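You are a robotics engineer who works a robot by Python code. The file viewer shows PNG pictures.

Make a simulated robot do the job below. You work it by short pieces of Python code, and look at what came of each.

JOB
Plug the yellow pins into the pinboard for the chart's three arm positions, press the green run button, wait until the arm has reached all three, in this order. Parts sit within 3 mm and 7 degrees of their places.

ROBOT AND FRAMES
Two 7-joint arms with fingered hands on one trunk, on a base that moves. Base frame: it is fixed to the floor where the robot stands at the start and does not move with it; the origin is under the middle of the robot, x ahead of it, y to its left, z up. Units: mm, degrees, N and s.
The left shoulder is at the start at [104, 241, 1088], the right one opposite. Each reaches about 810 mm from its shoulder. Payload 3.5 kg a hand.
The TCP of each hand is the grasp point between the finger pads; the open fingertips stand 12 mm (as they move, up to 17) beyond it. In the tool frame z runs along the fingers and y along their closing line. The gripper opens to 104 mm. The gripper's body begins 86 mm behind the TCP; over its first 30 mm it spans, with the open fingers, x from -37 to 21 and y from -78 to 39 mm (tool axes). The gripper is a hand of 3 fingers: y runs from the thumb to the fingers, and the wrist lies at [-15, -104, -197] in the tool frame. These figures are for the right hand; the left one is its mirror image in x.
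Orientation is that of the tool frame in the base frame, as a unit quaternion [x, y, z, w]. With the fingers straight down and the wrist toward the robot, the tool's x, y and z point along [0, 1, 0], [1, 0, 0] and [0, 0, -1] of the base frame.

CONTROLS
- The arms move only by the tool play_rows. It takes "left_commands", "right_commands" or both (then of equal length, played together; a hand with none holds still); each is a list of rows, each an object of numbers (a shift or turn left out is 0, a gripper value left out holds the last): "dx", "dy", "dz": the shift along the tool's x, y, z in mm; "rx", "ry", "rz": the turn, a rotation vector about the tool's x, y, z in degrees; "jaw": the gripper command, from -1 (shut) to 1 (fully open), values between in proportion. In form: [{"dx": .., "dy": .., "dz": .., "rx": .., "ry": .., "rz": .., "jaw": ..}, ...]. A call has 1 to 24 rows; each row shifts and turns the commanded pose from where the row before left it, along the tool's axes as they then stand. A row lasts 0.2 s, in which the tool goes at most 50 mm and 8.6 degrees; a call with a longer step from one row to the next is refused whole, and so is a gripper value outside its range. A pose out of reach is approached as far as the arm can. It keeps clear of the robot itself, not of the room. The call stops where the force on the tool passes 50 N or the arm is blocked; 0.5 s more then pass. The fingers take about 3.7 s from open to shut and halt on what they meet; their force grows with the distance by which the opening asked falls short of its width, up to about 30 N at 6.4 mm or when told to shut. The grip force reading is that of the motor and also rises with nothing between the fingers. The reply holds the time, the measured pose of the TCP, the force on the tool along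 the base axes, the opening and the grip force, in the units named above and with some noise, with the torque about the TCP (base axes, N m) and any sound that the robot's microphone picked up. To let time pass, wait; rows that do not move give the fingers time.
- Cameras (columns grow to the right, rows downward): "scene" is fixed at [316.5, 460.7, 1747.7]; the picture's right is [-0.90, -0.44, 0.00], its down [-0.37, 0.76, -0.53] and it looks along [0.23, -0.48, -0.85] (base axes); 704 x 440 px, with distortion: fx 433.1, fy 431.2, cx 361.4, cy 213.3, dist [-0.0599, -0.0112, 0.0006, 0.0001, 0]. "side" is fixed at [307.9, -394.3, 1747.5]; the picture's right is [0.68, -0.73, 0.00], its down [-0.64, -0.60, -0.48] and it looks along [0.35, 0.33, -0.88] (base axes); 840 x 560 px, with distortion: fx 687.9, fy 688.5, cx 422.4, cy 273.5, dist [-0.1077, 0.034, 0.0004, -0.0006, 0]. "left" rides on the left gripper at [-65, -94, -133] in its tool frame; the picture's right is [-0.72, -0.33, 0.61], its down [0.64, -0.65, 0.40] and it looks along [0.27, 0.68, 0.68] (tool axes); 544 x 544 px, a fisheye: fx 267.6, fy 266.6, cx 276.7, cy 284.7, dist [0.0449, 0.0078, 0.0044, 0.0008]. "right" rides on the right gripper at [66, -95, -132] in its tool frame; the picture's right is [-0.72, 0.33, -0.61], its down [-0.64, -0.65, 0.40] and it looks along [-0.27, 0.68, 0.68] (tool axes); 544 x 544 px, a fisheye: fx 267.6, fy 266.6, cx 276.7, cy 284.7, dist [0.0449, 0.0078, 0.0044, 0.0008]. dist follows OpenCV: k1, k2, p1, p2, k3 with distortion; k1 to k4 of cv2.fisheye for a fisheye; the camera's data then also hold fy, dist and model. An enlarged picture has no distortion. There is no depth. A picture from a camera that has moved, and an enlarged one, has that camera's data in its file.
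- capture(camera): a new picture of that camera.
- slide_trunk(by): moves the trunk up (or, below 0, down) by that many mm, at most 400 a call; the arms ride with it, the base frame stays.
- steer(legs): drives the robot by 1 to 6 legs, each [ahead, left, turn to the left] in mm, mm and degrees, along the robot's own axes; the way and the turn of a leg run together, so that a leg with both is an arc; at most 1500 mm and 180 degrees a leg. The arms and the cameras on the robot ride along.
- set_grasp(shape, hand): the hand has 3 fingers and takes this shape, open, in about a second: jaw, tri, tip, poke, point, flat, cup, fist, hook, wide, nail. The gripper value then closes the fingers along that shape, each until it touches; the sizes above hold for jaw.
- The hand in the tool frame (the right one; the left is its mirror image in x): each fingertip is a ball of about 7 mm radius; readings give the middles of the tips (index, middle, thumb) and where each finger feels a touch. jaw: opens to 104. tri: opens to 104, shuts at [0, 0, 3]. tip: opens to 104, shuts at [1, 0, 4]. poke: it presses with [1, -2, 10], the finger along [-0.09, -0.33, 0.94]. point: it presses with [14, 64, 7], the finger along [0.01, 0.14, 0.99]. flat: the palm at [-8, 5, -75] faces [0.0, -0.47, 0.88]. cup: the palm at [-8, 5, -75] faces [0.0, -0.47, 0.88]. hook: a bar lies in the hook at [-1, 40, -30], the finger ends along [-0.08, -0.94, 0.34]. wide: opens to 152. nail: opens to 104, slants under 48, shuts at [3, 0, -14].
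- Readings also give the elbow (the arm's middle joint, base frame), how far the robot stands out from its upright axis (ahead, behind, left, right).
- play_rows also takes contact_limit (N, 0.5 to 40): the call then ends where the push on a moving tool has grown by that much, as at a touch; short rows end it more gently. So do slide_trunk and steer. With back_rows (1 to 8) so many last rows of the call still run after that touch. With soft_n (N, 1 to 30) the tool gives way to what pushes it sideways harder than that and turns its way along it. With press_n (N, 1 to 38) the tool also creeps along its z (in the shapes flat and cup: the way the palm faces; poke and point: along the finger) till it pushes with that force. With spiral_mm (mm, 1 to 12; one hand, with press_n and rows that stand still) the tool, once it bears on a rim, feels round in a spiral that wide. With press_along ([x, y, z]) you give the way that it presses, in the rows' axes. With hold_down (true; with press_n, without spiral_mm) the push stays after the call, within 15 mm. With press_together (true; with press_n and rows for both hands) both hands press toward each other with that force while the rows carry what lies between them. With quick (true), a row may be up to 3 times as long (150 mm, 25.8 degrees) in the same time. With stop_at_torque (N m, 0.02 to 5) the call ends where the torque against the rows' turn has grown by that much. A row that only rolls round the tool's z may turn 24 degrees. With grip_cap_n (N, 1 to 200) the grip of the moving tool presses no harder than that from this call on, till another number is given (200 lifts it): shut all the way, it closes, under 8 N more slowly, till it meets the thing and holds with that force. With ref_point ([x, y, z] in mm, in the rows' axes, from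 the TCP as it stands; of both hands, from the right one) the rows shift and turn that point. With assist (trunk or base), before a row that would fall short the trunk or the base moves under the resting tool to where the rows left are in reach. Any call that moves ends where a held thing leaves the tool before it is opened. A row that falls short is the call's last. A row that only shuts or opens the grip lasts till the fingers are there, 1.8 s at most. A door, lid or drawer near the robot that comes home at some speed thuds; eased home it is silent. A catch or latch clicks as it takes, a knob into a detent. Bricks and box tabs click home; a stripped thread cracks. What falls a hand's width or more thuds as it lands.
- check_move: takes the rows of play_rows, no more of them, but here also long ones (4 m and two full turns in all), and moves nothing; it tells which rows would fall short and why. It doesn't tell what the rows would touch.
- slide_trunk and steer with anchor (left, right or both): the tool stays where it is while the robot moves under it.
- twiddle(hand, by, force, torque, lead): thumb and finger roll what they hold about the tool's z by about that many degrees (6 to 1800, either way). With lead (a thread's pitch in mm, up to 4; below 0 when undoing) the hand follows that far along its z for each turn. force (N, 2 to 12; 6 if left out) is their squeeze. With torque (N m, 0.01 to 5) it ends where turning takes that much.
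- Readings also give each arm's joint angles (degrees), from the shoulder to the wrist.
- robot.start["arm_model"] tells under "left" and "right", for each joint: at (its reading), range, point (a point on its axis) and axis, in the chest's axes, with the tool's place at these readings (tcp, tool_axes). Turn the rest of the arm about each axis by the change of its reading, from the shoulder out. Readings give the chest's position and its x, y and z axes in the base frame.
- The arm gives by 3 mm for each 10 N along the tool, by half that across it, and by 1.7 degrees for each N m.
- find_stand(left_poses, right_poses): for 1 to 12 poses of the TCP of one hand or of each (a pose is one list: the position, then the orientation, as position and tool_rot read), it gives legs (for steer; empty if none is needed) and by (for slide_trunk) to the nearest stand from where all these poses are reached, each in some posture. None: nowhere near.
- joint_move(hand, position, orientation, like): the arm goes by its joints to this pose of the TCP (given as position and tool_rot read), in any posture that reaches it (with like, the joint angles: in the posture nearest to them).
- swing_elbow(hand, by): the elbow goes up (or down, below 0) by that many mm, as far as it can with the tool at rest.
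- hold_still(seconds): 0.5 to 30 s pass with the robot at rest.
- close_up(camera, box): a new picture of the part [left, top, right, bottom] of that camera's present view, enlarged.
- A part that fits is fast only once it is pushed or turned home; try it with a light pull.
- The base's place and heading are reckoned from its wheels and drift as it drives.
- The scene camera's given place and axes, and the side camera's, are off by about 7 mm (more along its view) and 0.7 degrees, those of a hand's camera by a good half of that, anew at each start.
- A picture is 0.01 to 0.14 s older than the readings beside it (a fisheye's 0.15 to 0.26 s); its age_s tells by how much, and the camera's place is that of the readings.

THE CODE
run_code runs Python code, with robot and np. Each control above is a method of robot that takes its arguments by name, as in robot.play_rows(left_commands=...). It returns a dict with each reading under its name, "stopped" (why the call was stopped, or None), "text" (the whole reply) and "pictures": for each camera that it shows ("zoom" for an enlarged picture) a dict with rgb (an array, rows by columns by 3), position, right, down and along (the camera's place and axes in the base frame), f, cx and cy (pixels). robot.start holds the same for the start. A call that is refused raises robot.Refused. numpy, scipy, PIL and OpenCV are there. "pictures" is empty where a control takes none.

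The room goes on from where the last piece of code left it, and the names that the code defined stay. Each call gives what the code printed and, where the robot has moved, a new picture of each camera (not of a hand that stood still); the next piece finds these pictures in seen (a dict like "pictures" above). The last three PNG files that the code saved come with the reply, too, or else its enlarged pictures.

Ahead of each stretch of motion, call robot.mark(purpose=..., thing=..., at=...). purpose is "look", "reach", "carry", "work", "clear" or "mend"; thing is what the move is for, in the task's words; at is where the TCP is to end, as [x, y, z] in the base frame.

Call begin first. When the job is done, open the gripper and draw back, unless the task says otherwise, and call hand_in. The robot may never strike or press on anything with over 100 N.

Request:
begin()

```text
The code runs in /workdir/runs/start0.
clock: 0.0
left_position: [485.1, 142.4, 1104.5]
left_tool_rot: [0.708, 0.707, 0.0, 0.0]
left_wrist_force: [-0.1, 0.1, 0.3]
left_moment: [0.03, 0.03, -0.04]
left_gripper_width: 103.7
left_finger_force: 0.1
left_shape: jaw
left_fingertips: [[-5.7, 58.1, 3.1], [12.3, 58.3, 3.5], [0.0, -59.0, 3.0]]
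left_joint angles: [112.9, 34.2, -55.4, 115.5, 75.7, -115.2, 71.2]
left_elbow: [363.0, 391.2, 1145.3]
right_position: [437.5, -361.2, 1144.2]
right_tool_rot: [0.707, 0.707, -0.001, 0.0]
right_wrist_force: [-0.5, 0.8, 0.6]
right_moment: [0.0, 0.02, -0.04]
right_gripper_width: 103.5
right_finger_force: 0.1
right_shape: jaw
right_fingertips: [[5.4, 57.2, 3.2], [-10.6, 59.4, 3.9], [0.0, -59.1, 1.8]]
right_joint angles: [107.4, 67.7, -36.4, 113.3, 87.2, -115.2, 39.2]
right_elbow: [230.7, -513.4, 1117.4]
trunk travel left (down, up): [-186.0, 568.0]
robot x, y, heading: [1.6, 0.3, -0.2]
stands out: [561.0, 240.0, 463.0, 588.0]
chest position: [85.9, -0.7, 1092.8]
chest axes: [[0.9717, 0.0, -0.2363], [0.0, 1.0, 0.0], [0.2363, 0.0, 0.9717]]
at 0 s; pictures: scene, right, left, side
```

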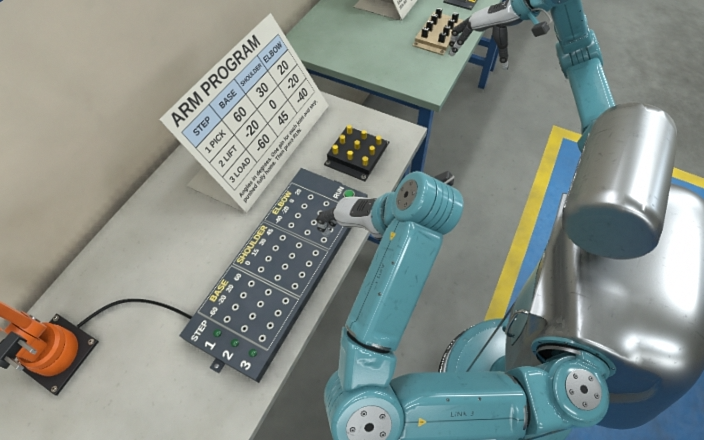

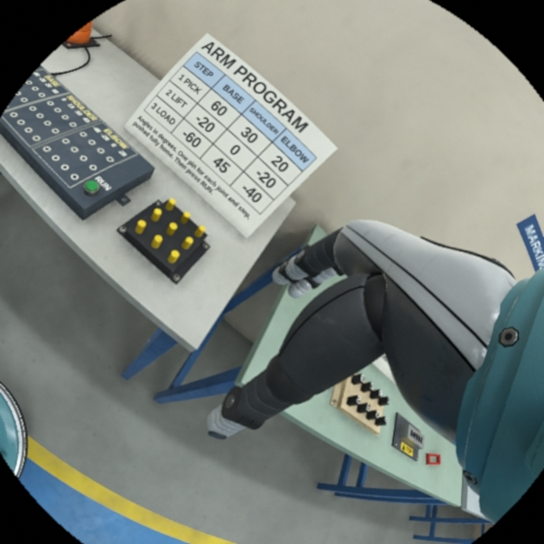

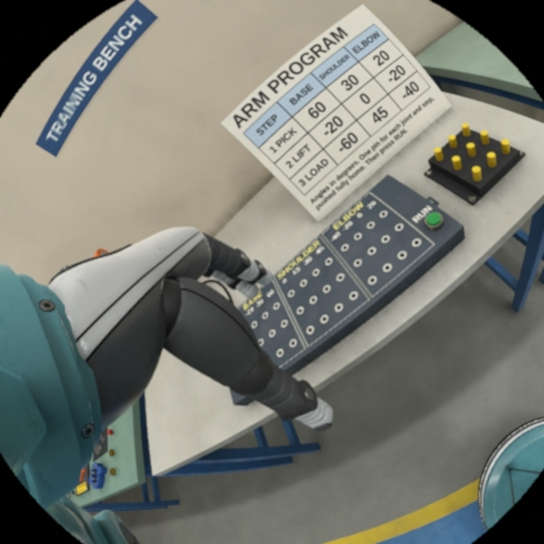

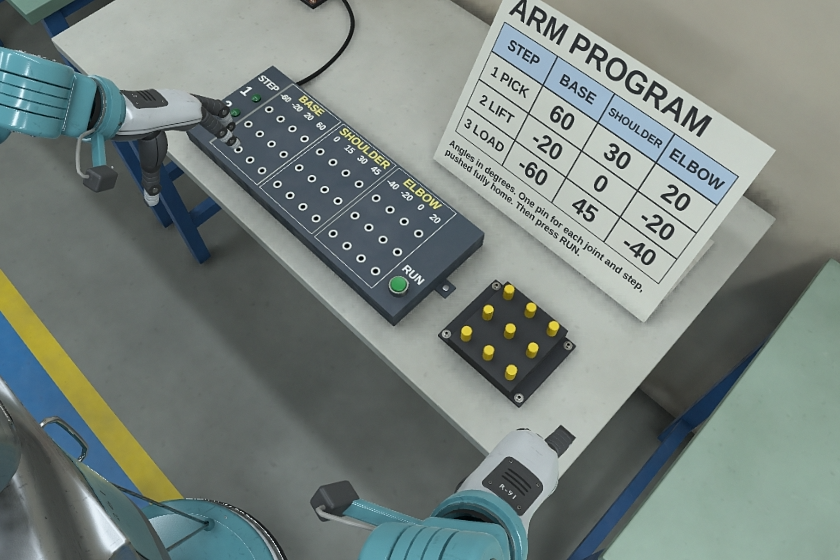

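```python
import json
from PIL import Image
print(robot.start.keys())
for k,v in robot.start['pictures'].items():
    print(k,{a:(b if a!='rgb' else b.shape) for a,b in v.items()})
print(robot.start['arm_model'])
z1=robot.close_up(camera='side',box=[430,270,590,410])
z2=robot.close_up(camera='side',box=[190,60,350,220])
z3=robot.close_up(camera='side',box=[300,140,490,330])
print(z1.keys()); print(z1['text'])
print({a:(b if a!='rgb' else b.shape) for a,b in z1['pictures']['zoom'].items()})
```

```text
dict_keys(['stopped', 'text', 'clock', 'left_position', 'left_tool_rot', 'left_wrist_force', 'left_moment', 'left_gripper_width', 'left_finger_force', 'left_shape', 'left_fingertips', 'left_joint angles', 'left_elbow', 'right_position', 'right_tool_rot', 'right_wrist_force', 'right_moment', 'right_gripper_width', 'right_finger_force', 'right_shape', 'right_fingertips', 'right_joint angles', 'right_elbow', 'trunk travel left (down, up)', 'robot x, y, heading', 'stands out', 'chest position', 'chest axes', 'pictures', 'arm_model'])
scene {'position': array([ 316.5,  460.7, 1747.7]), 'right': array([-0.8986, -0.4387,  0.    ]), 'down': array([-0.371 ,  0.76  , -0.5337]), 'along': array([ 0.2341, -0.4796, -0.8457]), 'f': 433.1, 'cx': 361.4, 'cy': 213.3, 'fy': 431.2, 'dist': array([-0.0599, -0.0112,  0.0006,  0.0001,  0.    ]), 'model': 'radial', 'age_s': 0.038, 'rgb': (440, 704, 3)}
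right {'position': array([ 341.6, -295.3, 1276.3]), 'right': array([ 0.328 , -0.7188,  0.613 ]), 'down': array([-0.6522, -0.6418, -0.4035]), 'along': array([ 0.6835, -0.2674, -0.6793]), 'f': 267.6, 'cx': 276.7, 'cy': 284.7, 'fy': 266.6, 'dist': array([0.0449, 0.0078, 0.0044, 0.0008]), 'model': 'fisheye', 'age_s': 0.205, 'rgb': (544, 544, 3)}
left {'position': array([ 390.6,   77.2, 1237. ]), 'right': array([-0.3265, -0.721 , -0.6113]), 'down': array([-0.6532,  0.6395, -0.4055]), 'along': array([ 0.6832,  0.2668, -0.6798]), 'f': 267.6, 'cx': 276.7, 'cy': 284.7, 'fy': 266.6, 'dist': array([0.0449, 0.0078, 0.0044, 0.0008]), 'model': 'fisheye', 'age_s': 0.238, 'rgb': (544, 544, 3)}
side {'position': array([ 307.9, -394.3, 1747.5]), 'right': array([ 0.6832, -0.7302,  0.    ]), 'down': array([-0.6404, -0.5992, -0.4805]), 'along': array([ 0.3509,  0.3282, -0.877 ]), 'f': 687.9, 'cx': 422.4, 'cy': 273.5, 'fy': 688.5, 'dist': array([-0.1077,  0.034 ,  0.0004, -0.0006,  0.    ]), 'model': 'radial', 'age_s': 0.012, 'rgb': (560, 840, 3)}
{'left': {'at': [112.95, 34.17, -55.42, 115.52, 75.7, -115.17, 71.18], 'range': [[-66.0, 170.0], [-23.0, 147.0], [-147.0, 147.0], [2.0, 144.0], [-164.0, 164.0], [-115.0, 115.0], [-172.0, 172.0]], 'point': [[20.0, 173.5, 0.0], [20.0, 240.5, 0.0], [88.9, 291.3, 29.2], [255.7, 390.3, 117.5], [265.2, 320.2, 178.7], [237.9, 158.0, 272.5], [280.5, 158.0, 237.6]], 'axis': [[0.0, -1.0, 0.0], [-0.3899, 0.0, 0.9209], [-0.7619, -0.5617, -0.3226], [0.6146, -0.4696, -0.6339], [0.1437, 0.8567, -0.4954], [-0.5999, -0.3227, -0.7321], [-0.7735, -0.0001, 0.6338]], 'slides': [False, False, False, False, False, False, False], 'tcp': [386.0, 142.9, 105.5], 'tool_axes': [[-0.0002, 1.0, 0.0], [0.9717, 0.0002, 0.2363], [0.2363, 0.0001, -0.9717]]}, 'right': {'at': [107.44,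 67.67, -36.35, 113.26, 87.22, -115.17, 39.15], 'range': [[-66.0, 170.0], [-23.0, 147.0], [-147.0, 147.0], [2.0, 144.0], [-164.0, 164.0], [-115.0, 115.0], [-172.0, 172.0]], 'point': [[20.0, -173.5, 0.0], [20.0, -240.5, 0.0], [52.8, -324.2, 10.3], [137.4, -513.0, 61.1], [160.5, -483.9, 147.1], [182.4, -375.6, 300.8], [224.9, -375.6, 265.9]], 'axis': [[0.0, -1.0, 0.0], [0.2998, 0.0, -0.954], [0.3624, -0.925, 0.1139], [-0.8884, -0.306, 0.3422], [0.1157, 0.5722, 0.8119], [0.4006, -0.7749, 0.489], [0.7735, -0.0001, -0.6338]], 'slides': [False, False, False, False, False, False, False], 'tcp': [330.4, -360.6, 133.8], 'tool_axes': [[-0.0006, 1.0, -0.0008], [0.9717, 0.0007, 0.2363], [0.2363, -0.0007, -0.9717]]}}
dict_keys(['stopped', 'text', '3.99 times; it has an f, cx and cy of its own', 'pictures'])
3.99 times; it has an f, cx and cy of its own
{'position': array([ 307.9, -394.3, 1747.5]), 'right': array([ 0.6832, -0.7302,  0.    ]), 'down': array([-0.6404, -0.5992, -0.4805]), 'along': array([ 0.3509,  0.3282, -0.877 ]), 'f': 2746.7, 'cx': 66.4, 'cy': 14.0, 'age_s': 0.012, 'rgb': (564, 840, 3)}
at 0 s; pictures: 002_zoom.png, 003_zoom.png, 004_zoom.png
```

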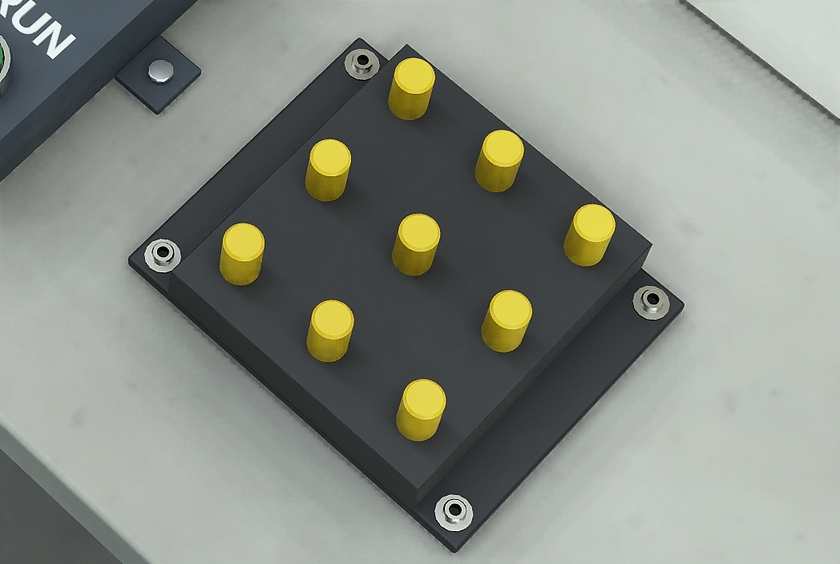

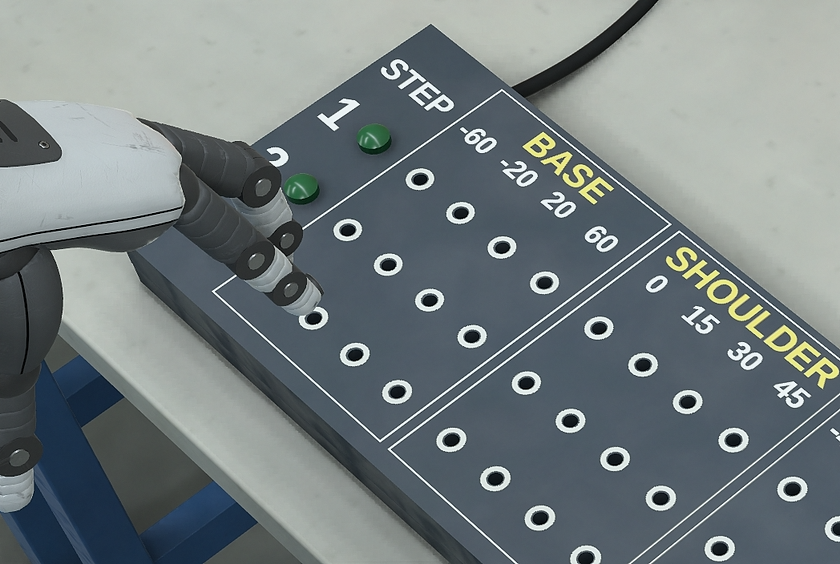

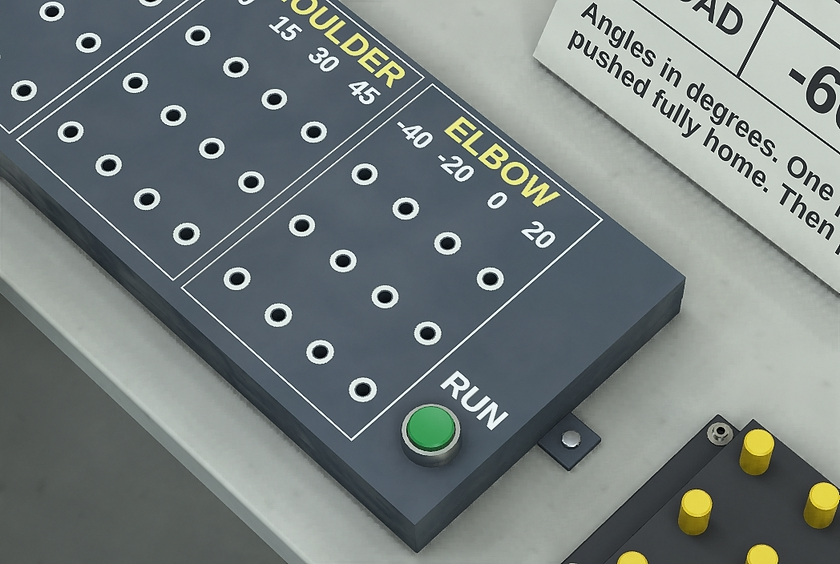

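```python
s1=robot.close_up(camera='scene',box=[300,110,420,190])
s2=robot.close_up(camera='scene',box=[170,240,340,390])
s3=robot.close_up(camera='scene',box=[220,160,380,300])
for s in (s1,s2,s3): print({a:(b if a!='rgb' else b.shape) for a,b in s['pictures']['zoom'].items() if a in('f','cx','cy','rgb')})
```

```text
{'f': 2364.7, 'cx': 359.6, 'cy': 569.4, 'rgb': (442, 704, 3)}
{'f': 1234.6, 'cx': 662.0, 'cy': -76.5, 'rgb': (442, 704, 3)}
{'f': 1348.9, 'cx': 545.2, 'cy': 168.1, 'rgb': (442, 704, 3)}
at 0 s; pictures: 005_zoom.png, 006_zoom.png, 007_zoom.png
```

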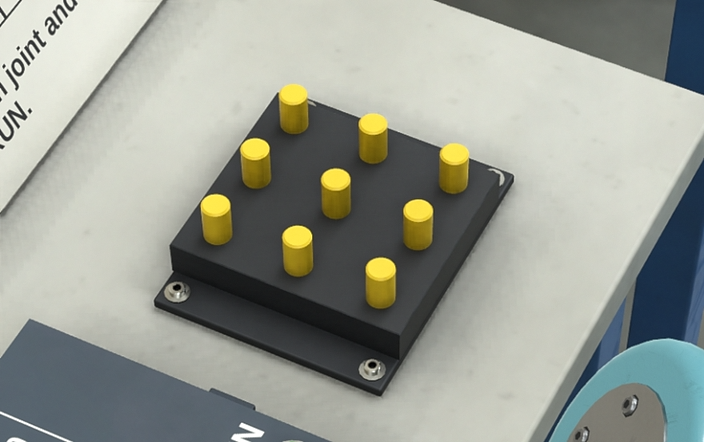

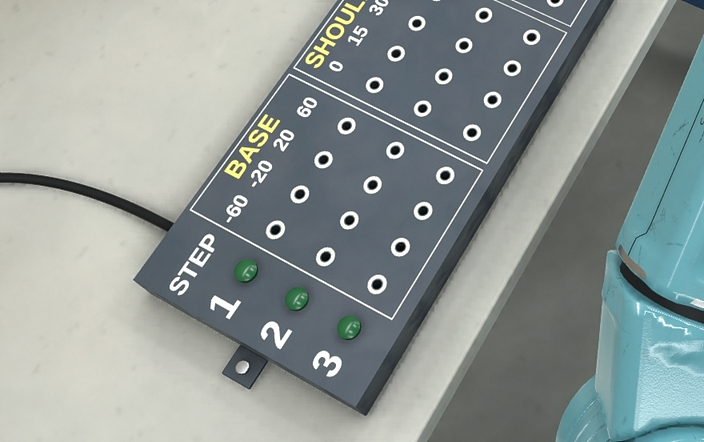

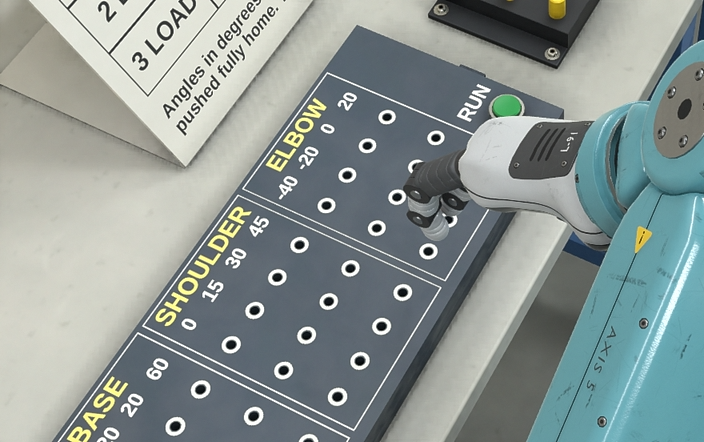

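```python
c1=robot.close_up(camera='side',box=[420,0,790,330])
r1=robot.close_up(camera='right',box=[110,180,220,290])
l1=robot.close_up(camera='left',box=[415,105,535,215])
for s in (c1,r1,l1): print({a:(b if a!='rgb' else b.shape) for a,b in s['pictures']['zoom'].items()})
```

```text
{'position': array([ 307.9, -394.3, 1747.5]), 'right': array([ 0.6832, -0.7302,  0.    ]), 'down': array([-0.6404, -0.5992, -0.4805]), 'along': array([ 0.3509,  0.3282, -0.877 ]), 'f': 1126.4, 'cx': 106.4, 'cy': 468.9, 'age_s': 0.012, 'rgb': (564, 840, 3)}
{'position': array([ 341.6, -295.3, 1276.3]), 'right': array([ 0.328 , -0.7188,  0.613 ]), 'down': array([-0.6522, -0.6418, -0.4035]), 'along': array([ 0.6835, -0.2674, -0.6793]), 'f': 1037.9, 'cx': 766.8, 'cy': 502.1, 'age_s': 0.205, 'rgb': (544, 544, 3)}
{'position': array([ 390.6,   77.2, 1237. ]), 'right': array([-0.3265, -0.721 , -0.6113]), 'down': array([-0.6532,  0.6395, -0.4055]), 'along': array([ 0.6832,  0.2668, -0.6798]), 'f': 532.1, 'cx': -304.7, 'cy': 645.1, 'age_s': 0.238, 'rgb': (544, 544, 3)}
at 0 s; pictures: 008_zoom.png, 009_zoom.png, 010_zoom.png
```

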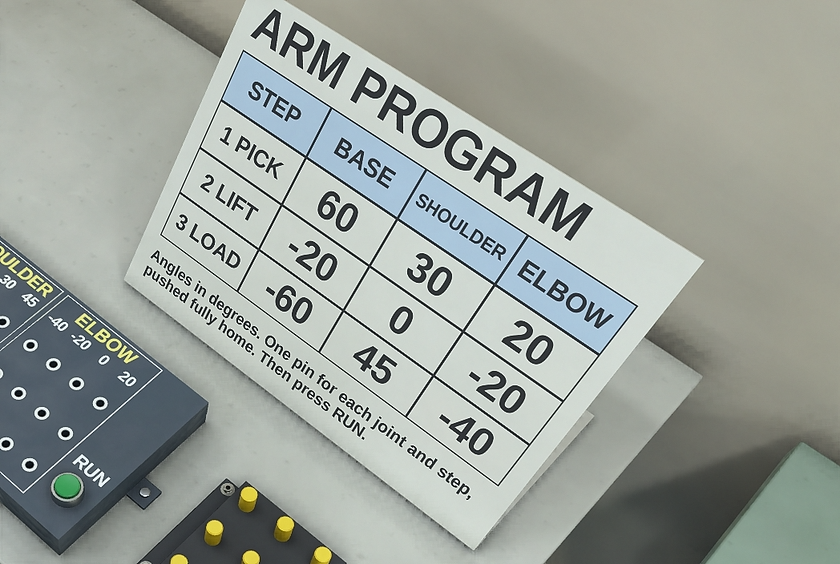

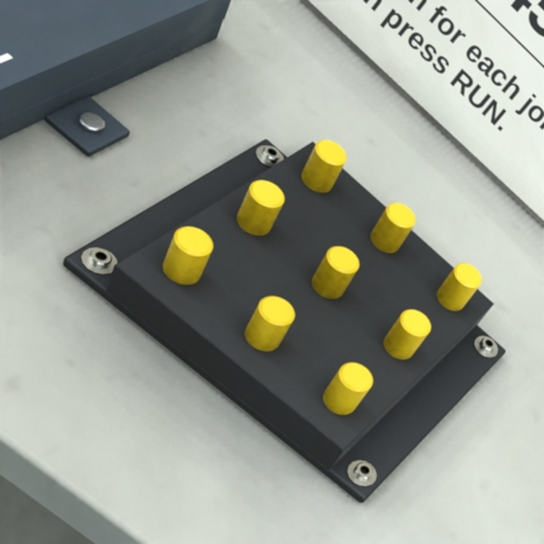

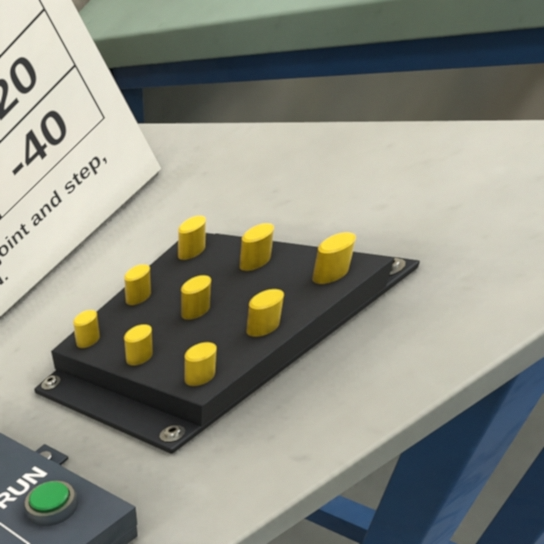

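```python
import cv2
from scipy.spatial.transform import Rotation as Rot
from scipy.optimize import least_squares
def Z(r): return r['pictures']['zoom']
def camR(p): return np.array([p['right'],p['down'],p['along']])  # rows
def ray(p,uv):
    u,v=uv
    if 'dist' in p:
        K=np.array([[p['f'],0,p['cx']],[0,p['fy'],p['cy']],[0,0,1]])
        pt=np.array([[[u,v]]],float)
        if p['model']=='fisheye': x,y=cv2.fisheye.undistortPoints(pt,K,np.array(p['dist']))[0,0]
        else: x,y=cv2.undistortPoints(pt,K,np.array(p['dist']))[0,0]
    else:
        x=(u-p['cx'])/p['f']; y=(v-p['cy'])/p['f']
    d=camR(p).T@np.array([x,y,1.]); return d/np.linalg.norm(d)
def proj(p,X):
    X=np.atleast_2d(np.array(X,float)); c=(X-p['position'])@camR(p).T
    if 'dist' in p:
        K=np.array([[p['f'],0,p['cx']],[0,p['fy'],p['cy']],[0,0,1]])
        if p['model']=='fisheye': uv=cv2.fisheye.projectPoints(c[None],np.zeros(3),np.zeros(3),K,np.array(p['dist']))[0][0]
        else: uv=cv2.projectPoints(c,np.zeros(3),np.zeros(3),K,np.array(p['dist']))[0][:,0]
        return uv
    return np.c_[c[:,0]/c[:,2]*p['f']+p['cx'],c[:,1]/c[:,2]*p['f']+p['cy']]
def tri(obs):
    A=np.zeros((3,3));b=np.zeros(3)
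    for p,uv in obs:
        d=ray(p,uv);M=np.eye(3)-np.outer(d,d);A+=M;b+=M@p['position']
    X=np.linalg.solve(A,b)
    return X,[round(float(np.linalg.norm(np.cross(X-p['position'],ray(p,uv)))),1) for p,uv in obs]
def onz(p,uv,z):
    d=ray(p,uv); return p['position']+d*(z-p['position'][2])/d[2]
np.set_printoptions(precision=2,suppress=True,linewidth=150)
print('centre pin top',tri([(Z(z1),(419,232)),(Z(s1),(335,178)),(Z(r1),(343,259)),(Z(l1),(196,283))]))
print('centre pin top',tri([(Z(r1),(343,259)),(Z(l1),(196,283))]))
print('hole b0 r1',tri([(Z(z2),(420,179)),(Z(s2),(275,229))]))
print('hole b0 r3',tri([(Z(z2),(313,318)),(Z(s2),(377,284))]))
print('hole e3 r1',tri([(Z(z3),(490,278)),(Z(s3),(387,117))]))
print('btn',tri([(Z(z3),(431,427)),(Z(s3),(507,104)),(Z(l1),(49,495))]))
r2=robot.close_up(camera='right',box=[20,100,150,220])
l2=robot.close_up(camera='left',box=[320,185,450,305])
l3=robot.close_up(camera='left',box=[240,245,370,375])
```

```text
centre pin top (array([ 666.5 , -216.6 ,  895.61]), [4.4, 6.5, 4.2, 8.2])
centre pin top (array([ 668.63, -214.26,  896.33]), [5.7, 5.7])
hole b0 r1 (array([697.62, 324.41, 886.5 ]), [7.1, 7.1])
hole b0 r3 (array([619.94, 321.02, 856.43]), [6.6, 6.6])
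hole e3 r1 (array([693.87, -20.3 , 881.34]), [5.8, 5.8])
btn (array([610.92, -61.2 , 898.57]), [3.0, 7.1, 5.8])
at 0 s; pictures: 011_zoom.png, 012_zoom.png, 013_zoom.png
```

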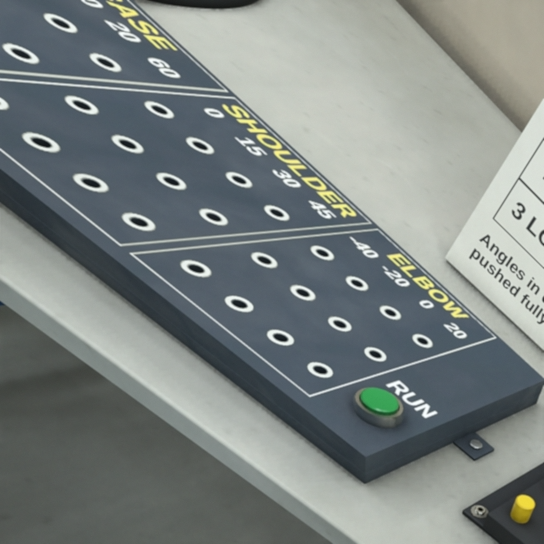

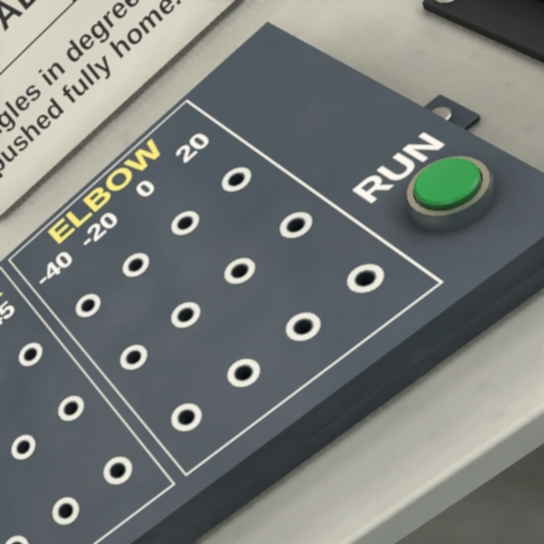

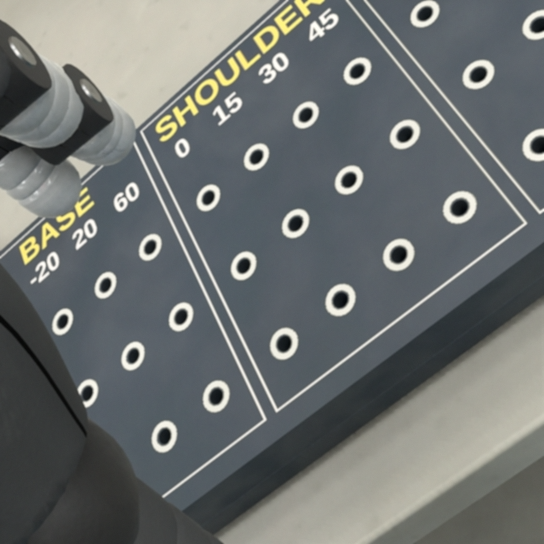

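```python
def rings(p,amin=60,amax=6000,thr=None):
    rgb=p['rgb']; g=rgb.min(axis=2).astype(np.uint8)
    g=cv2.resize(g,None,fx=4,fy=4,interpolation=cv2.INTER_CUBIC)
    t=thr or 150
    m=(g>t).astype(np.uint8)
    cs,h=cv2.findContours(m,cv2.RETR_CCOMP,cv2.CHAIN_APPROX_NONE)
    out=[]
    if h is None: return out
    for i,c in enumerate(cs):
        if h[0][i][3]!=-1 or h[0][i][2]==-1 or len(c)<20: continue
        a=cv2.contourArea(c)/16
        if a<amin or a>amax: continue
        e=cv2.fitEllipse(c); ea=np.pi*e[1][0]*e[1][1]/4/16
        if abs(ea/a-1)>0.03: continue
        ch=h[0][i][2]; best=None
        while ch!=-1:
            if best is None or cv2.contourArea(cs[ch])>cv2.contourArea(cs[best]): best=ch
            ch=h[0][ch][0]
        ia=cv2.contourArea(cs[best])/16
        if not 0.12<ia/a<0.55: continue
        cx,cy=(e[0][0]+.5)/4-.5,(e[0][1]+.5)/4-.5
        if rgb[int(round(cy)),int(round(cx))].max()>70: continue
        out.append((cx,cy,max(e[1])/4,min(e[1])/4,np.sqrt(ia/a)))
    return np.array(out)
views={'z2':('side',Z(z2)),'z3':('side',Z(z3)),'s2':('scene',Z(s2)),'s3':('scene',Z(s3)),'r2':('right',Z(r2)),'l2':('left',Z(l2)),'l3':('left',Z(l3))}
det={}
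for k,(c,p) in views.items():
    det[k]=rings(p); print(k,len(det[k]))
    P=np.array([onz(p,d[:2],883) for d in det[k]])
    o=np.lexsort((P[:,0],np.round(P[:,1]/14)))
    print(np.c_[det[k],P[:,:2]][o])
```

```text
[494.88 478.22  30.43  24.56   0.62 614.76 171.48]
 [570.01 420.33  29.55  23.79   0.61 659.23 170.59]
 [642.55 364.36  29.43  23.38   0.61 703.45 169.74]
 [450.87 439.37  30.08  23.7    0.61 615.41 201.94]
 [525.89 382.55  29.09  22.93   0.61 659.88 201.07]
 [598.42 327.67  29.03  22.58   0.61 704.1  200.18]
 [396.67 391.51  29.95  23.42   0.61 616.23 240.28]
 [471.61 336.03  29.01  22.72   0.61 660.72 239.4 ]
 [544.04 282.38  28.98  22.34   0.61 704.96 238.53]
 [354.3  354.09  29.71  22.91   0.62 616.89 270.91]
 [429.1  299.64  28.86  22.3    0.61 661.37 270.04]
 [501.48 246.99  28.67  21.95   0.61 705.62 269.16]
 [387.77 264.19  28.61  21.83   0.61 662.04 300.43]
 [460.02 212.48  28.52  21.44   0.61 706.29 299.57]
 [347.28 229.55  28.38  21.6    0.62 662.68 330.71]
 [419.5  178.76  28.37  21.23   0.62 706.95 329.82]]
z3 27
[[362.37 389.26  27.66  24.18   0.61 610.67 -18.49]
 [427.26 332.84  26.93  23.19   0.61 655.09 -19.37]
 [489.8  278.41  26.82  22.69   0.61 699.24 -20.23]
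 [319.66 351.54  27.42  23.66   0.61 611.32  11.81]
 [384.54 296.25  26.66  22.83   0.61 655.75  10.93]
 [447.09 242.87  26.59  22.34   0.61 699.91  10.08]
 [277.85 314.66  27.22  23.14   0.61 611.95  42.05]
 [342.7  260.44  26.52  22.33   0.61 656.38  41.19]
 [405.31 208.15  26.27  21.88   0.61 700.55  40.31]
 [236.6  278.25  26.75  22.29   0.61 612.6   72.52]
 [301.48 225.09  25.94  21.53   0.61 657.06  71.64]
 [364.08 173.78  25.8   21.24   0.61 701.24  70.77]
 [185.97 233.52  26.65  22.02   0.61 613.43 110.78]
 [250.78 181.66  25.9   21.35   0.61 657.88 109.9 ]
 [313.37 131.63  25.79  20.85   0.61 702.06 109.01]
 [146.52 198.67  26.24  21.24   0.61 614.08 141.26]
 [211.28 147.84  25.39  20.55   0.61 658.54 140.38]
 [273.84  98.7   25.37  20.19   0.61 702.74 139.52]
 [108.15 164.83  26.22  21.12   0.61 614.72 171.48]
 [172.89 114.92  25.45  20.49   0.61 659.2  170.6 ]
 [235.39  66.71  25.33  20.1    0.61 703.41 169.74]
 [ 70.23 131.35  25.9   20.41   0.61 615.36 201.94]
 [134.87  82.39  25.09  19.74   0.61 659.84 201.07]
 [197.36  35.09  24.98  19.47   0.61 704.06 200.19]
 [ 23.52  90.1   25.79  20.17   0.61 616.19 240.29]
 [ 88.06  42.32  24.99  19.53   0.61 660.66 239.4 ]
 [ 51.46  10.94  24.81  19.23   0.61 661.33 270.05]]
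s2 23
[[531.18  36.72  17.34  15.32   0.57 601.91 109.45]
 [483.3   14.69  17.15  14.75   0.57 645.5  109.04]
 [511.82  67.73  17.5   15.54   0.57 602.24 139.36]
 [463.44  45.    17.14  14.95   0.57 645.84 138.93]
 [416.4   22.88  17.25  14.8    0.57 689.17 138.47]
 [492.05  99.35  18.01  16.12   0.57 602.59 168.98]
 [443.2   75.92  17.82  15.41   0.57 646.17 168.52]
 [395.67  53.18  17.94  15.26   0.57 689.49 168.11]
 [471.51 132.23  18.21  16.41   0.57 602.93 198.85]
 [422.09 108.07  17.94  15.71   0.56 646.55 198.41]
 [374.14  84.6   17.98  15.53   0.57 689.85 197.94]
 [444.77 175.    19.03  16.98   0.57 603.37 236.38]
 [394.74 149.89  18.78  16.27   0.57 646.95 235.93]
 [346.13 125.48  18.82  16.04   0.57 690.28 235.47]
 [422.62 210.43  19.47  17.4    0.57 603.72 266.39]
 [372.09 184.49  19.34  16.58   0.57 647.29 265.92]
 [323.04 159.25  19.24  16.39   0.57 690.6  265.4 ]
 [399.96 246.68  19.98  17.72   0.57 604.06 296.13]
 [348.89 219.88  19.78  16.9    0.57 647.64 295.64]
 [299.32 193.91  19.74  16.7    0.57 690.93 295.17]
 [376.66 283.94  20.92  18.08   0.58 604.41 325.73]
 [325.08 256.28  20.72  17.15   0.58 647.97 325.23]
 [275.03 229.39  20.6   16.97   0.58 691.26 324.71]]
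s3 23
[[435.45 137.37  17.36  14.44   0.57 643.96 -17.76]
 [386.61 116.62  17.47  14.29   0.57 687.28 -18.12]
 [366.99 145.31  17.77  14.67   0.57 687.62  11.67]
 [396.67 196.64  17.94  15.29   0.57 644.62  41.75]
 [346.89 174.69  18.07  15.02   0.57 687.94  41.36]
 [427.98 250.89  18.47  15.99   0.57 601.39  72.05]
 [376.33 227.67  18.06  15.47   0.57 644.98  71.64]
 [326.05 205.07  18.11  15.26   0.57 688.31  71.23]
 [402.28 292.02  18.95  16.73   0.57 601.82 109.59]
 [349.96 267.9   18.65  16.11   0.57 645.42 109.15]
 [299.08 244.48  18.79  15.89   0.57 688.72 108.75]
 [381.12 325.88  19.11  16.97   0.57 602.16 139.49]
 [328.29 301.03  18.73  16.34   0.57 645.75 139.04]
 [276.86 276.89  18.9   16.12   0.57 689.08 138.62]
 [359.51 360.43  19.71  17.56   0.57 602.52 169.11]
 [306.14 334.86  19.49  16.86   0.57 646.08 168.67]
 [254.22 309.98  19.53  16.66   0.57 689.4  168.23]
 [337.06 396.34  19.79  17.92   0.57 602.87 198.97]
 [283.13 369.97  19.61  17.15   0.57 646.44 198.53]
 [230.72 344.28  19.77  16.87   0.57 689.76 198.04]
 [253.19 415.64  20.5   17.72   0.57 646.88 236.05]
 [200.13 388.97  20.59  17.56   0.57 690.18 235.57]
 [174.9  425.9   21.01  17.83   0.57 690.48 265.52]]
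r2 26
[[319.67 369.47  26.55  13.57   0.57 602.75 -16.01]
 [374.89 353.84  23.32  11.98   0.56 646.47 -16.92]
 [422.02 340.44  21.53  10.97   0.54 689.87 -17.77]
 [279.95 337.07  28.08  13.67   0.56 603.2   13.77]
 [339.28 323.61  24.83  12.14   0.55 646.91  12.86]
 [389.86 312.2   22.72  11.02   0.54 690.28  11.91]
 [238.74 303.43  29.88  13.73   0.56 603.65  43.4 ]
 [302.38 292.34  26.72  12.22   0.54 647.32  42.51]
 [356.53 282.95  23.99  11.05   0.54 690.69  41.57]
 [195.4  268.08  32.05  13.8    0.55 604.1   73.25]
 [263.85 259.63  27.82  12.09   0.54 647.77  72.3 ]
 [321.81 252.45  24.98  11.02   0.54 691.12  71.37]
 [138.17 221.4   34.99  13.91   0.55 604.65 110.73]
 [213.06 216.55  30.34  12.27   0.55 648.3  109.78]
 [276.28 212.48  26.98  11.1    0.54 691.66 108.81]
 [ 90.34 182.38  36.8   13.75   0.56 605.1  140.5 ]
 [170.9  180.76  31.77  12.07   0.55 648.74 139.49]
 [238.54 179.32  28.28  11.03   0.54 692.09 138.54]
 [ 40.66 141.86  39.74  13.86   0.56 605.54 170.03]
 [127.12 143.64  34.13  12.21   0.55 649.15 169.02]
 [199.57 145.11  30.28  11.08   0.55 692.5  168.05]
 [ 81.11 104.6   35.95  12.19   0.55 649.59 198.78]
 [158.71 109.27  31.76  11.08   0.54 692.9  197.74]
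 [ 20.38  53.08  39.46  12.39   0.55 650.13 236.12]
 [104.98  62.06  34.79  11.25   0.54 693.45 235.11]
 [ 60.02  22.63  36.79  11.22   0.54 693.84 264.86]]
l2 17
[[365.05 277.92  38.24  27.07   0.58 615.26 -17.36]
 [295.47 224.57  34.36  23.23   0.58 659.18 -17.84]
 [235.97 178.95  31.77  20.86   0.57 702.8  -18.33]
 [302.71 326.25  35.93  26.96   0.58 615.49  12.6 ]
 [239.22 270.43  32.76  23.11   0.58 659.36  12.08]
 [184.66 222.55  30.28  20.79   0.57 702.96  11.6 ]
 [243.25 372.37  34.13  26.82   0.57 615.7   42.44]
 [185.29 314.4   31.28  22.94   0.57 659.53  41.94]
 [135.37 264.44  29.05  20.51   0.57 703.12  41.44]
 [185.94 416.84  31.69  26.43   0.57 615.91  72.45]
 [133.18 356.83  29.21  22.51   0.57 659.73  71.93]
 [ 87.61 305.06  27.29  20.15   0.57 703.27  71.43]
 [117.34 470.04  30.41  25.86   0.58 616.18 110.07]
 [ 70.57 407.82  28.44  22.03   0.57 659.98 109.55]
 [ 30.08 353.93  26.63  19.69   0.57 703.49 109.02]
 [ 65.2  510.46  28.82  24.97   0.58 616.41 139.99]
 [ 22.88 446.68  27.02  21.35   0.57 660.17 139.45]]
l3 21
[[477.94  74.07  34.44  26.45   0.57 659.87  71.9 ]
 [424.46  13.3   32.1   23.68   0.57 703.4   71.4 ]
 [459.36 206.93  35.74  30.38   0.58 616.33 110.02]
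 [404.47 133.91  33.46  25.89   0.57 660.12 109.49]
 [356.95  70.68  31.33  23.13   0.57 703.6  108.97]
 [398.17 254.35  33.93  29.37   0.58 616.57 139.92]
 [348.5  179.51  31.76  25.1    0.57 660.31 139.38]
 [305.31 114.53  29.9   22.56   0.57 703.78 138.86]
 [339.99 299.52  33.83  28.4    0.58 616.76 169.51]
 [295.07 223.07  31.56  24.44   0.57 660.49 168.97]
 [255.95 156.51  29.84  21.96   0.56 703.93 168.44]
 [283.62 343.22  32.85  27.02   0.57 616.99 199.29]
 [243.15 265.35  30.46  23.54   0.56 660.69 198.77]
 [207.9  197.38  28.77  21.22   0.56 704.09 198.22]
 [215.73 395.91  32.85  25.72   0.57 617.26 236.73]
 [180.57 316.4   30.51  22.59   0.56 660.91 236.16]
 [149.74 246.8   28.79  20.45   0.56 704.3  235.62]
 [163.84 436.12  32.64  24.48   0.57 617.49 266.56]
 [132.51 355.52  30.21  21.74   0.56 661.12 266.01]
 [105.07 284.79  28.43  19.61   0.56 704.45 265.43]
 [ 62.1  321.3   28.04  18.84   0.57 704.62 295.02]]
at 0 s; pictures: none, as the robot has not moved
```

```python
def ymask(rgb,s=4):
    im=cv2.resize(rgb,None,fx=s,fy=s,interpolation=cv2.INTER_CUBIC).astype(float)
    return im,(im[...,0]+im[...,1])/2-im[...,2]
def pinblobs(p,amin=150):
    im,y=ymask(p['rgb'])
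    m=((y>55)&(im[...,0]>im[...,1]*0.95)&(im[...,1]>im[...,0]*0.65)).astype(np.uint8)
    cs,_=cv2.findContours(m,cv2.RETR_EXTERNAL,cv2.CHAIN_APPROX_NONE)
    return [((c[:,0]+.5)/4-.5) for c in cs if cv2.contourArea(c)/16>amin]
pv={'z1':('side',Z(z1)),'s1':('scene',Z(s1)),'r1':('right',Z(r1)),'l1':('left',Z(l1))}
pdet={}
for k,(c,p) in pv.items():
    pdet[k]=pinblobs(p); print(k,len(pdet[k]))
    print(np.array([onz(p,b.mean(0),887) for b in pdet[k]])[:,:2].round(1).tolist())
zz=robot.close_up(camera='right',box=[130,215,175,260])
```

```text
z1 9
[[623.4, -259.8], [624.2, -219.7], [667.6, -260.7], [625.0, -179.5], [668.5, -220.5], [711.6, -261.6], [669.3, -180.3], [712.6, -221.3], [713.4, -181.2]]
s1 9
[[615.6, -174.0], [659.0, -174.3], [615.1, -213.8], [702.4, -174.7], [658.7, -214.2], [614.6, -253.3], [701.9, -214.3], [658.1, -253.5], [701.5, -253.9]]
r1 9
[[616.5, -254.0], [660.1, -254.9], [617.1, -214.2], [703.4, -255.7], [660.8, -215.0], [617.7, -174.5], [704.1, -215.9], [661.2, -175.4], [704.6, -176.2]]
l1 9
[[632.0, -176.3], [675.9, -176.7], [719.5, -177.1], [631.7, -216.4], [675.6, -217.0], [719.2, -217.2], [631.2, -256.5], [675.2, -256.8], [719.0, -257.3]]
at 0 s; pictures: 014_zoom.png
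```

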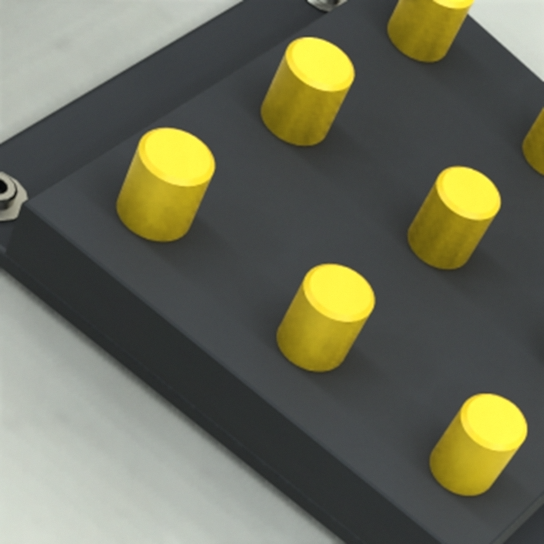

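```python
TH=np.linspace(0,2*np.pi,16,endpoint=False); NS=np.c_[np.cos(TH),np.sin(TH)]
CI=np.linspace(0,2*np.pi,72,endpoint=False); CIRC=np.c_[np.cos(CI),np.sin(CI),0*CI]
def hole(B,g,c,r):  # group, column, row(0..2 = step1..3)
    x0,y0,z0,yaw,pc,pr,pg=B
    a=-(r-1)*pr; b=-((g-1)*pg+(c-1.5)*pc); s,co=np.sin(np.radians(yaw)),np.cos(np.radians(yaw))
    return np.array([x0+co*a-s*b,y0+s*a+co*b,z0])
def pintop(H,i,j): # i along x (-1..1), j along y
    x0,y0,z0,yaw,px,py,rad,hh=H
    a=i*px;b=j*py;s,co=np.sin(np.radians(yaw)),np.cos(np.radians(yaw))
    return np.array([x0+co*a-s*b,y0+s*a+co*b,z0])
def cylpts(T,rad,hh,ch=0.8):
    return np.r_[T+CIRC*(rad-ch),T+CIRC*rad-[0,0,ch],T+CIRC*rad-[0,0,hh]]
def corr(p,e):
    q=dict(p); R=camR(p)
    q['position']=p['position']+R.T@e[:3]
    R2=Rot.from_rotvec(np.radians(e[3:6])).as_matrix().T@R
    q['right'],q['down'],q['along']=R2
    return q
B0=np.array([654,154,883,-0.8,30,44,128.]); H0=np.array([664,-217,897,-0.8,44,40,7,20.])
HI=[(g,c,r) for g in range(3) for c in range(4) for r in range(3)]
PI=[(i,j) for i in(-1,0,1) for j in(-1,0,1)]
hobs=[];pobs=[]
def lite(p): return {k:v for k,v in p.items() if k!='rgb'}
for k,(c,p) in views.items():
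    HP=np.array([hole(B0,*h) for h in HI]); ids=[];uv=[]
    for d in det[k]:
        X=onz(p,d[:2],883); n=np.argmin(np.linalg.norm((HP-X)*[.6,1,1],axis=1)); ids.append(HI[n]);uv.append(d[:2])
    hobs.append((c,lite(p),ids,np.array(uv)))
for k,(c,p) in pv.items():
    PP=np.array([pintop(H0,*h) for h in PI])
    for b in pdet[k]:
        X=onz(p,b.mean(0),887); n=np.argmin(np.linalg.norm((PP-X)[:,:2],axis=1))
        pobs.append((c,lite(p),PI[n],(b@NS.T).max(0)))
CN=['scene','side','right','left']
def unpack(x): return x[:7],x[7:15],{c:x[15+6*i:21+6*i] for i,c in enumerate(CN)}
def res(x):
    B,H,E=unpack(x); r=[]
    for c,p,ids,uv in hobs:
        r.append(((proj(corr(p,E[c]),[hole(B,*h) for h in ids])-uv)/0.4).ravel())
    for c,p,ij,sup in pobs:
        d=(proj(corr(p,E[c]),cylpts(pintop(H,*ij),H[6],H[7]))@NS.T).max(0)-sup
        r.append(d/1.2)
    for c in CN:
        s=1 if c in('scene','side') else 0.55
        r.append(E[c]/(s*np.array([4,4,6,.4,.4,.4])))
    return np.concatenate(r)
sol=least_squares(res,np.r_[B0,H0,np.zeros(24)],x_scale='jac')
B,H,E=unpack(sol.x); sd=np.sqrt(np.diag(np.linalg.inv(sol.jac.T@sol.jac)))
print(B,sd[:7]);print(H,sd[7:15]);print(E);print(np.sqrt(np.mean(sol.fun**2)))
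for k,(c,p) in views.items():
    q=corr(p,E[c]); d=det[k][0]; X=onz(q,d[:2],B[2]); print(k,'ring dia',d[2]*((X-q['position'])@q['along'])/q['f'],d[4])
print('btn',tri([(corr(Z(z3),E['side']),(431,427)),(corr(Z(s3),E['scene']),(507,104)),(corr(Z(l2),E['left']),(447.5,181)),(corr(Z(r2),E['right']),(380,399))]))
print('holder bolt',tri([(corr(Z(z1),E['side']),(162.5,252)),(corr(Z(s1),E['scene']),(372,366)),(corr(Z(r1),E['right']),(101,257))]))
print('holder plate corner',tri([(corr(Z(z1),E['side']),(129,261)),(corr(Z(s1),E['scene']),(382,392)),(corr(Z(r1),E['right']),(64,262))]))
print('board bottom corner',tri([(corr(Z(z3),E['side']),(417,552)),(corr(Z(r2),E['right']),(364,482))]))
S=robot.start['pictures']
for nm,a,b in [('chart top right',(775,150),(271,13)),('chart bottom right',(645,322),(329,105)),('chart bottom left',(433,160),(246,212))]:
    print(nm,tri([(corr(S['side'],E['side']),a),(corr(S['scene'],E['scene']),b)]))
print('chart top left',tri([(corr(S['left'],E['left']),(222,123)),(corr(S['scene'],E['scene']),(160,120)),(corr(S['right'],E['right']),(207,34))]))
```

```text
[655.5  154.37 884.09  -0.9   29.9   43.79 127.47] [2.45 2.01 2.97 0.13 0.15 0.23 0.65]
[ 667.69 -216.33  897.97   -0.9    43.81   39.85    6.98   21.26] [2.5  1.7  2.94 0.13 0.24 0.21 0.05 0.21]
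{'scene': array([-3.84,  0.64, -3.28,  0.23, -0.22,  0.36]), 'side': array([-4.57, -4.53,  9.76, -0.23,  0.11, -0.31]), 'right': array([ 3.33, -0.52,  4.63,  0.34,  0.  ,  0.15]), 'left': array([ 2.1 ,  2.6 , -5.65,  0.05, -0.18,  0.43])}
0.34441680467805397
z2 ring dia 13.047561944008883 0.6051189504803702
z3 ring dia 13.2971136210546 0.6104740546727366
s2 ring dia 14.691453748408499 0.5751584855010382
s3 ring dia 14.281002809904756 0.5718326338232256
r2 ring dia 19.548881936591528 0.5663686790977971
l2 ring dia 13.331903265687865 0.580232062998356
l3 ring dia 13.96828907914856 0.5736718767689911
btn (array([612.01, -60.7 , 898.11]), [0.2, 0.7, 1.0, 0.4])
holder bolt (array([ 616.03, -148.79,  859.23]), [0.1, 0.3, 0.2])
holder plate corner (array([ 607.15, -140.91,  853.45]), [0.4, 0.4, 0.1])
board bottom corner (array([574.86, -85.81, 853.9 ]), [0.3, 0.3])
chart top right (array([ 970.57, -344.32, 1114.78]), [0.5, 0.5])
chart bottom right (array([ 822.57, -343.39,  857.82]), [0.8, 0.8])
chart bottom left (array([829.88,  73.63, 853.79]), [1.9, 1.9])
chart top left (array([ 979.39,   71.82, 1110.82]), [0.8, 0.8, 0.0])
at 0 s; pictures: none, as the robot has not moved
```

```python
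sd_=corr(S['side'],E['side']); sc_=corr(S['scene'],E['scene'])
print('table edge',onz(sd_,(52,38),854),onz(sd_,(490,457),854),onz(sd_,(776,219),854),onz(sc_,(426,128),854),onz(sc_,(250,439),854))
print('small arm plate',onz(sc_,(98,343),856),onz(sc_,(55,396),856),onz(sc_,(57,314),856))
print('base front',tri([(sc_,(440,368)),(sd_,(270,530))]))
Q0=[0.70711,0.70711,0,0]
TARG=[(0,3,0),(1,2,0),(2,3,0),(0,1,1),(1,0,1),(2,1,1),(0,0,2),(1,3,2),(2,0,2)]
for t in TARG: print(t,hole(B,*t))
poses=[list(hole(B,*t)+[0,0,16])+Q0 for t in [TARG[0],TARG[2],TARG[3],TARG[6],TARG[8]]]+[list(pintop(H,i,j)+[0,0,-5])+Q0 for i,j in[(1,-1),(-1,-1),(1,1)]]+[list(hole(B,*TARG[8])+[0,0,90])+Q0,list(hole(B,*TARG[6])+[0,0,90])+Q0,list(pintop(H,1,-1)+[0,0,70])+Q0]
poses=[[float(v) for v in p] for p in poses]
print(robot.find_stand(right_poses=poses)['text'])
print(robot.find_stand(left_poses=poses)['text'])
```

```text
table edge [551.14 797.69 854.  ] [ 527.95 -305.9   854.  ] [1120.99 -397.2   854.  ] [ 533.42 -382.56  854.  ] [541.75 496.74 854.  ]
small arm plate [933.27 490.13 856.  ] [938.85 616.49 856.  ] [1065.41  485.24  856.  ]
base front (array([232.64,  13.82, 108.81]), [5.2, 5.2])
(0, 3, 0) [700.59 236.28 884.09]
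(1, 2, 0) [699.05 138.73 884.09]
(2, 3, 0) [696.57 -18.62 884.09]
(0, 1, 1) [657.75 296.77 884.09]
(1, 0, 1) [656.21 199.22 884.09]
(2, 1, 1) [653.73  41.87 884.09]
(0, 0, 2) [614.43 327.37 884.09]
(1, 3, 2) [611.01 110.22 884.09]
(2, 0, 2) [610.41  72.46 884.09]
legs: [[150.0, 225.0, 0.0]]
by: 0.0
legs: [[150.0, -225.0, 0.0]]
by: 0.0
at 0 s; pictures: scene, side
```

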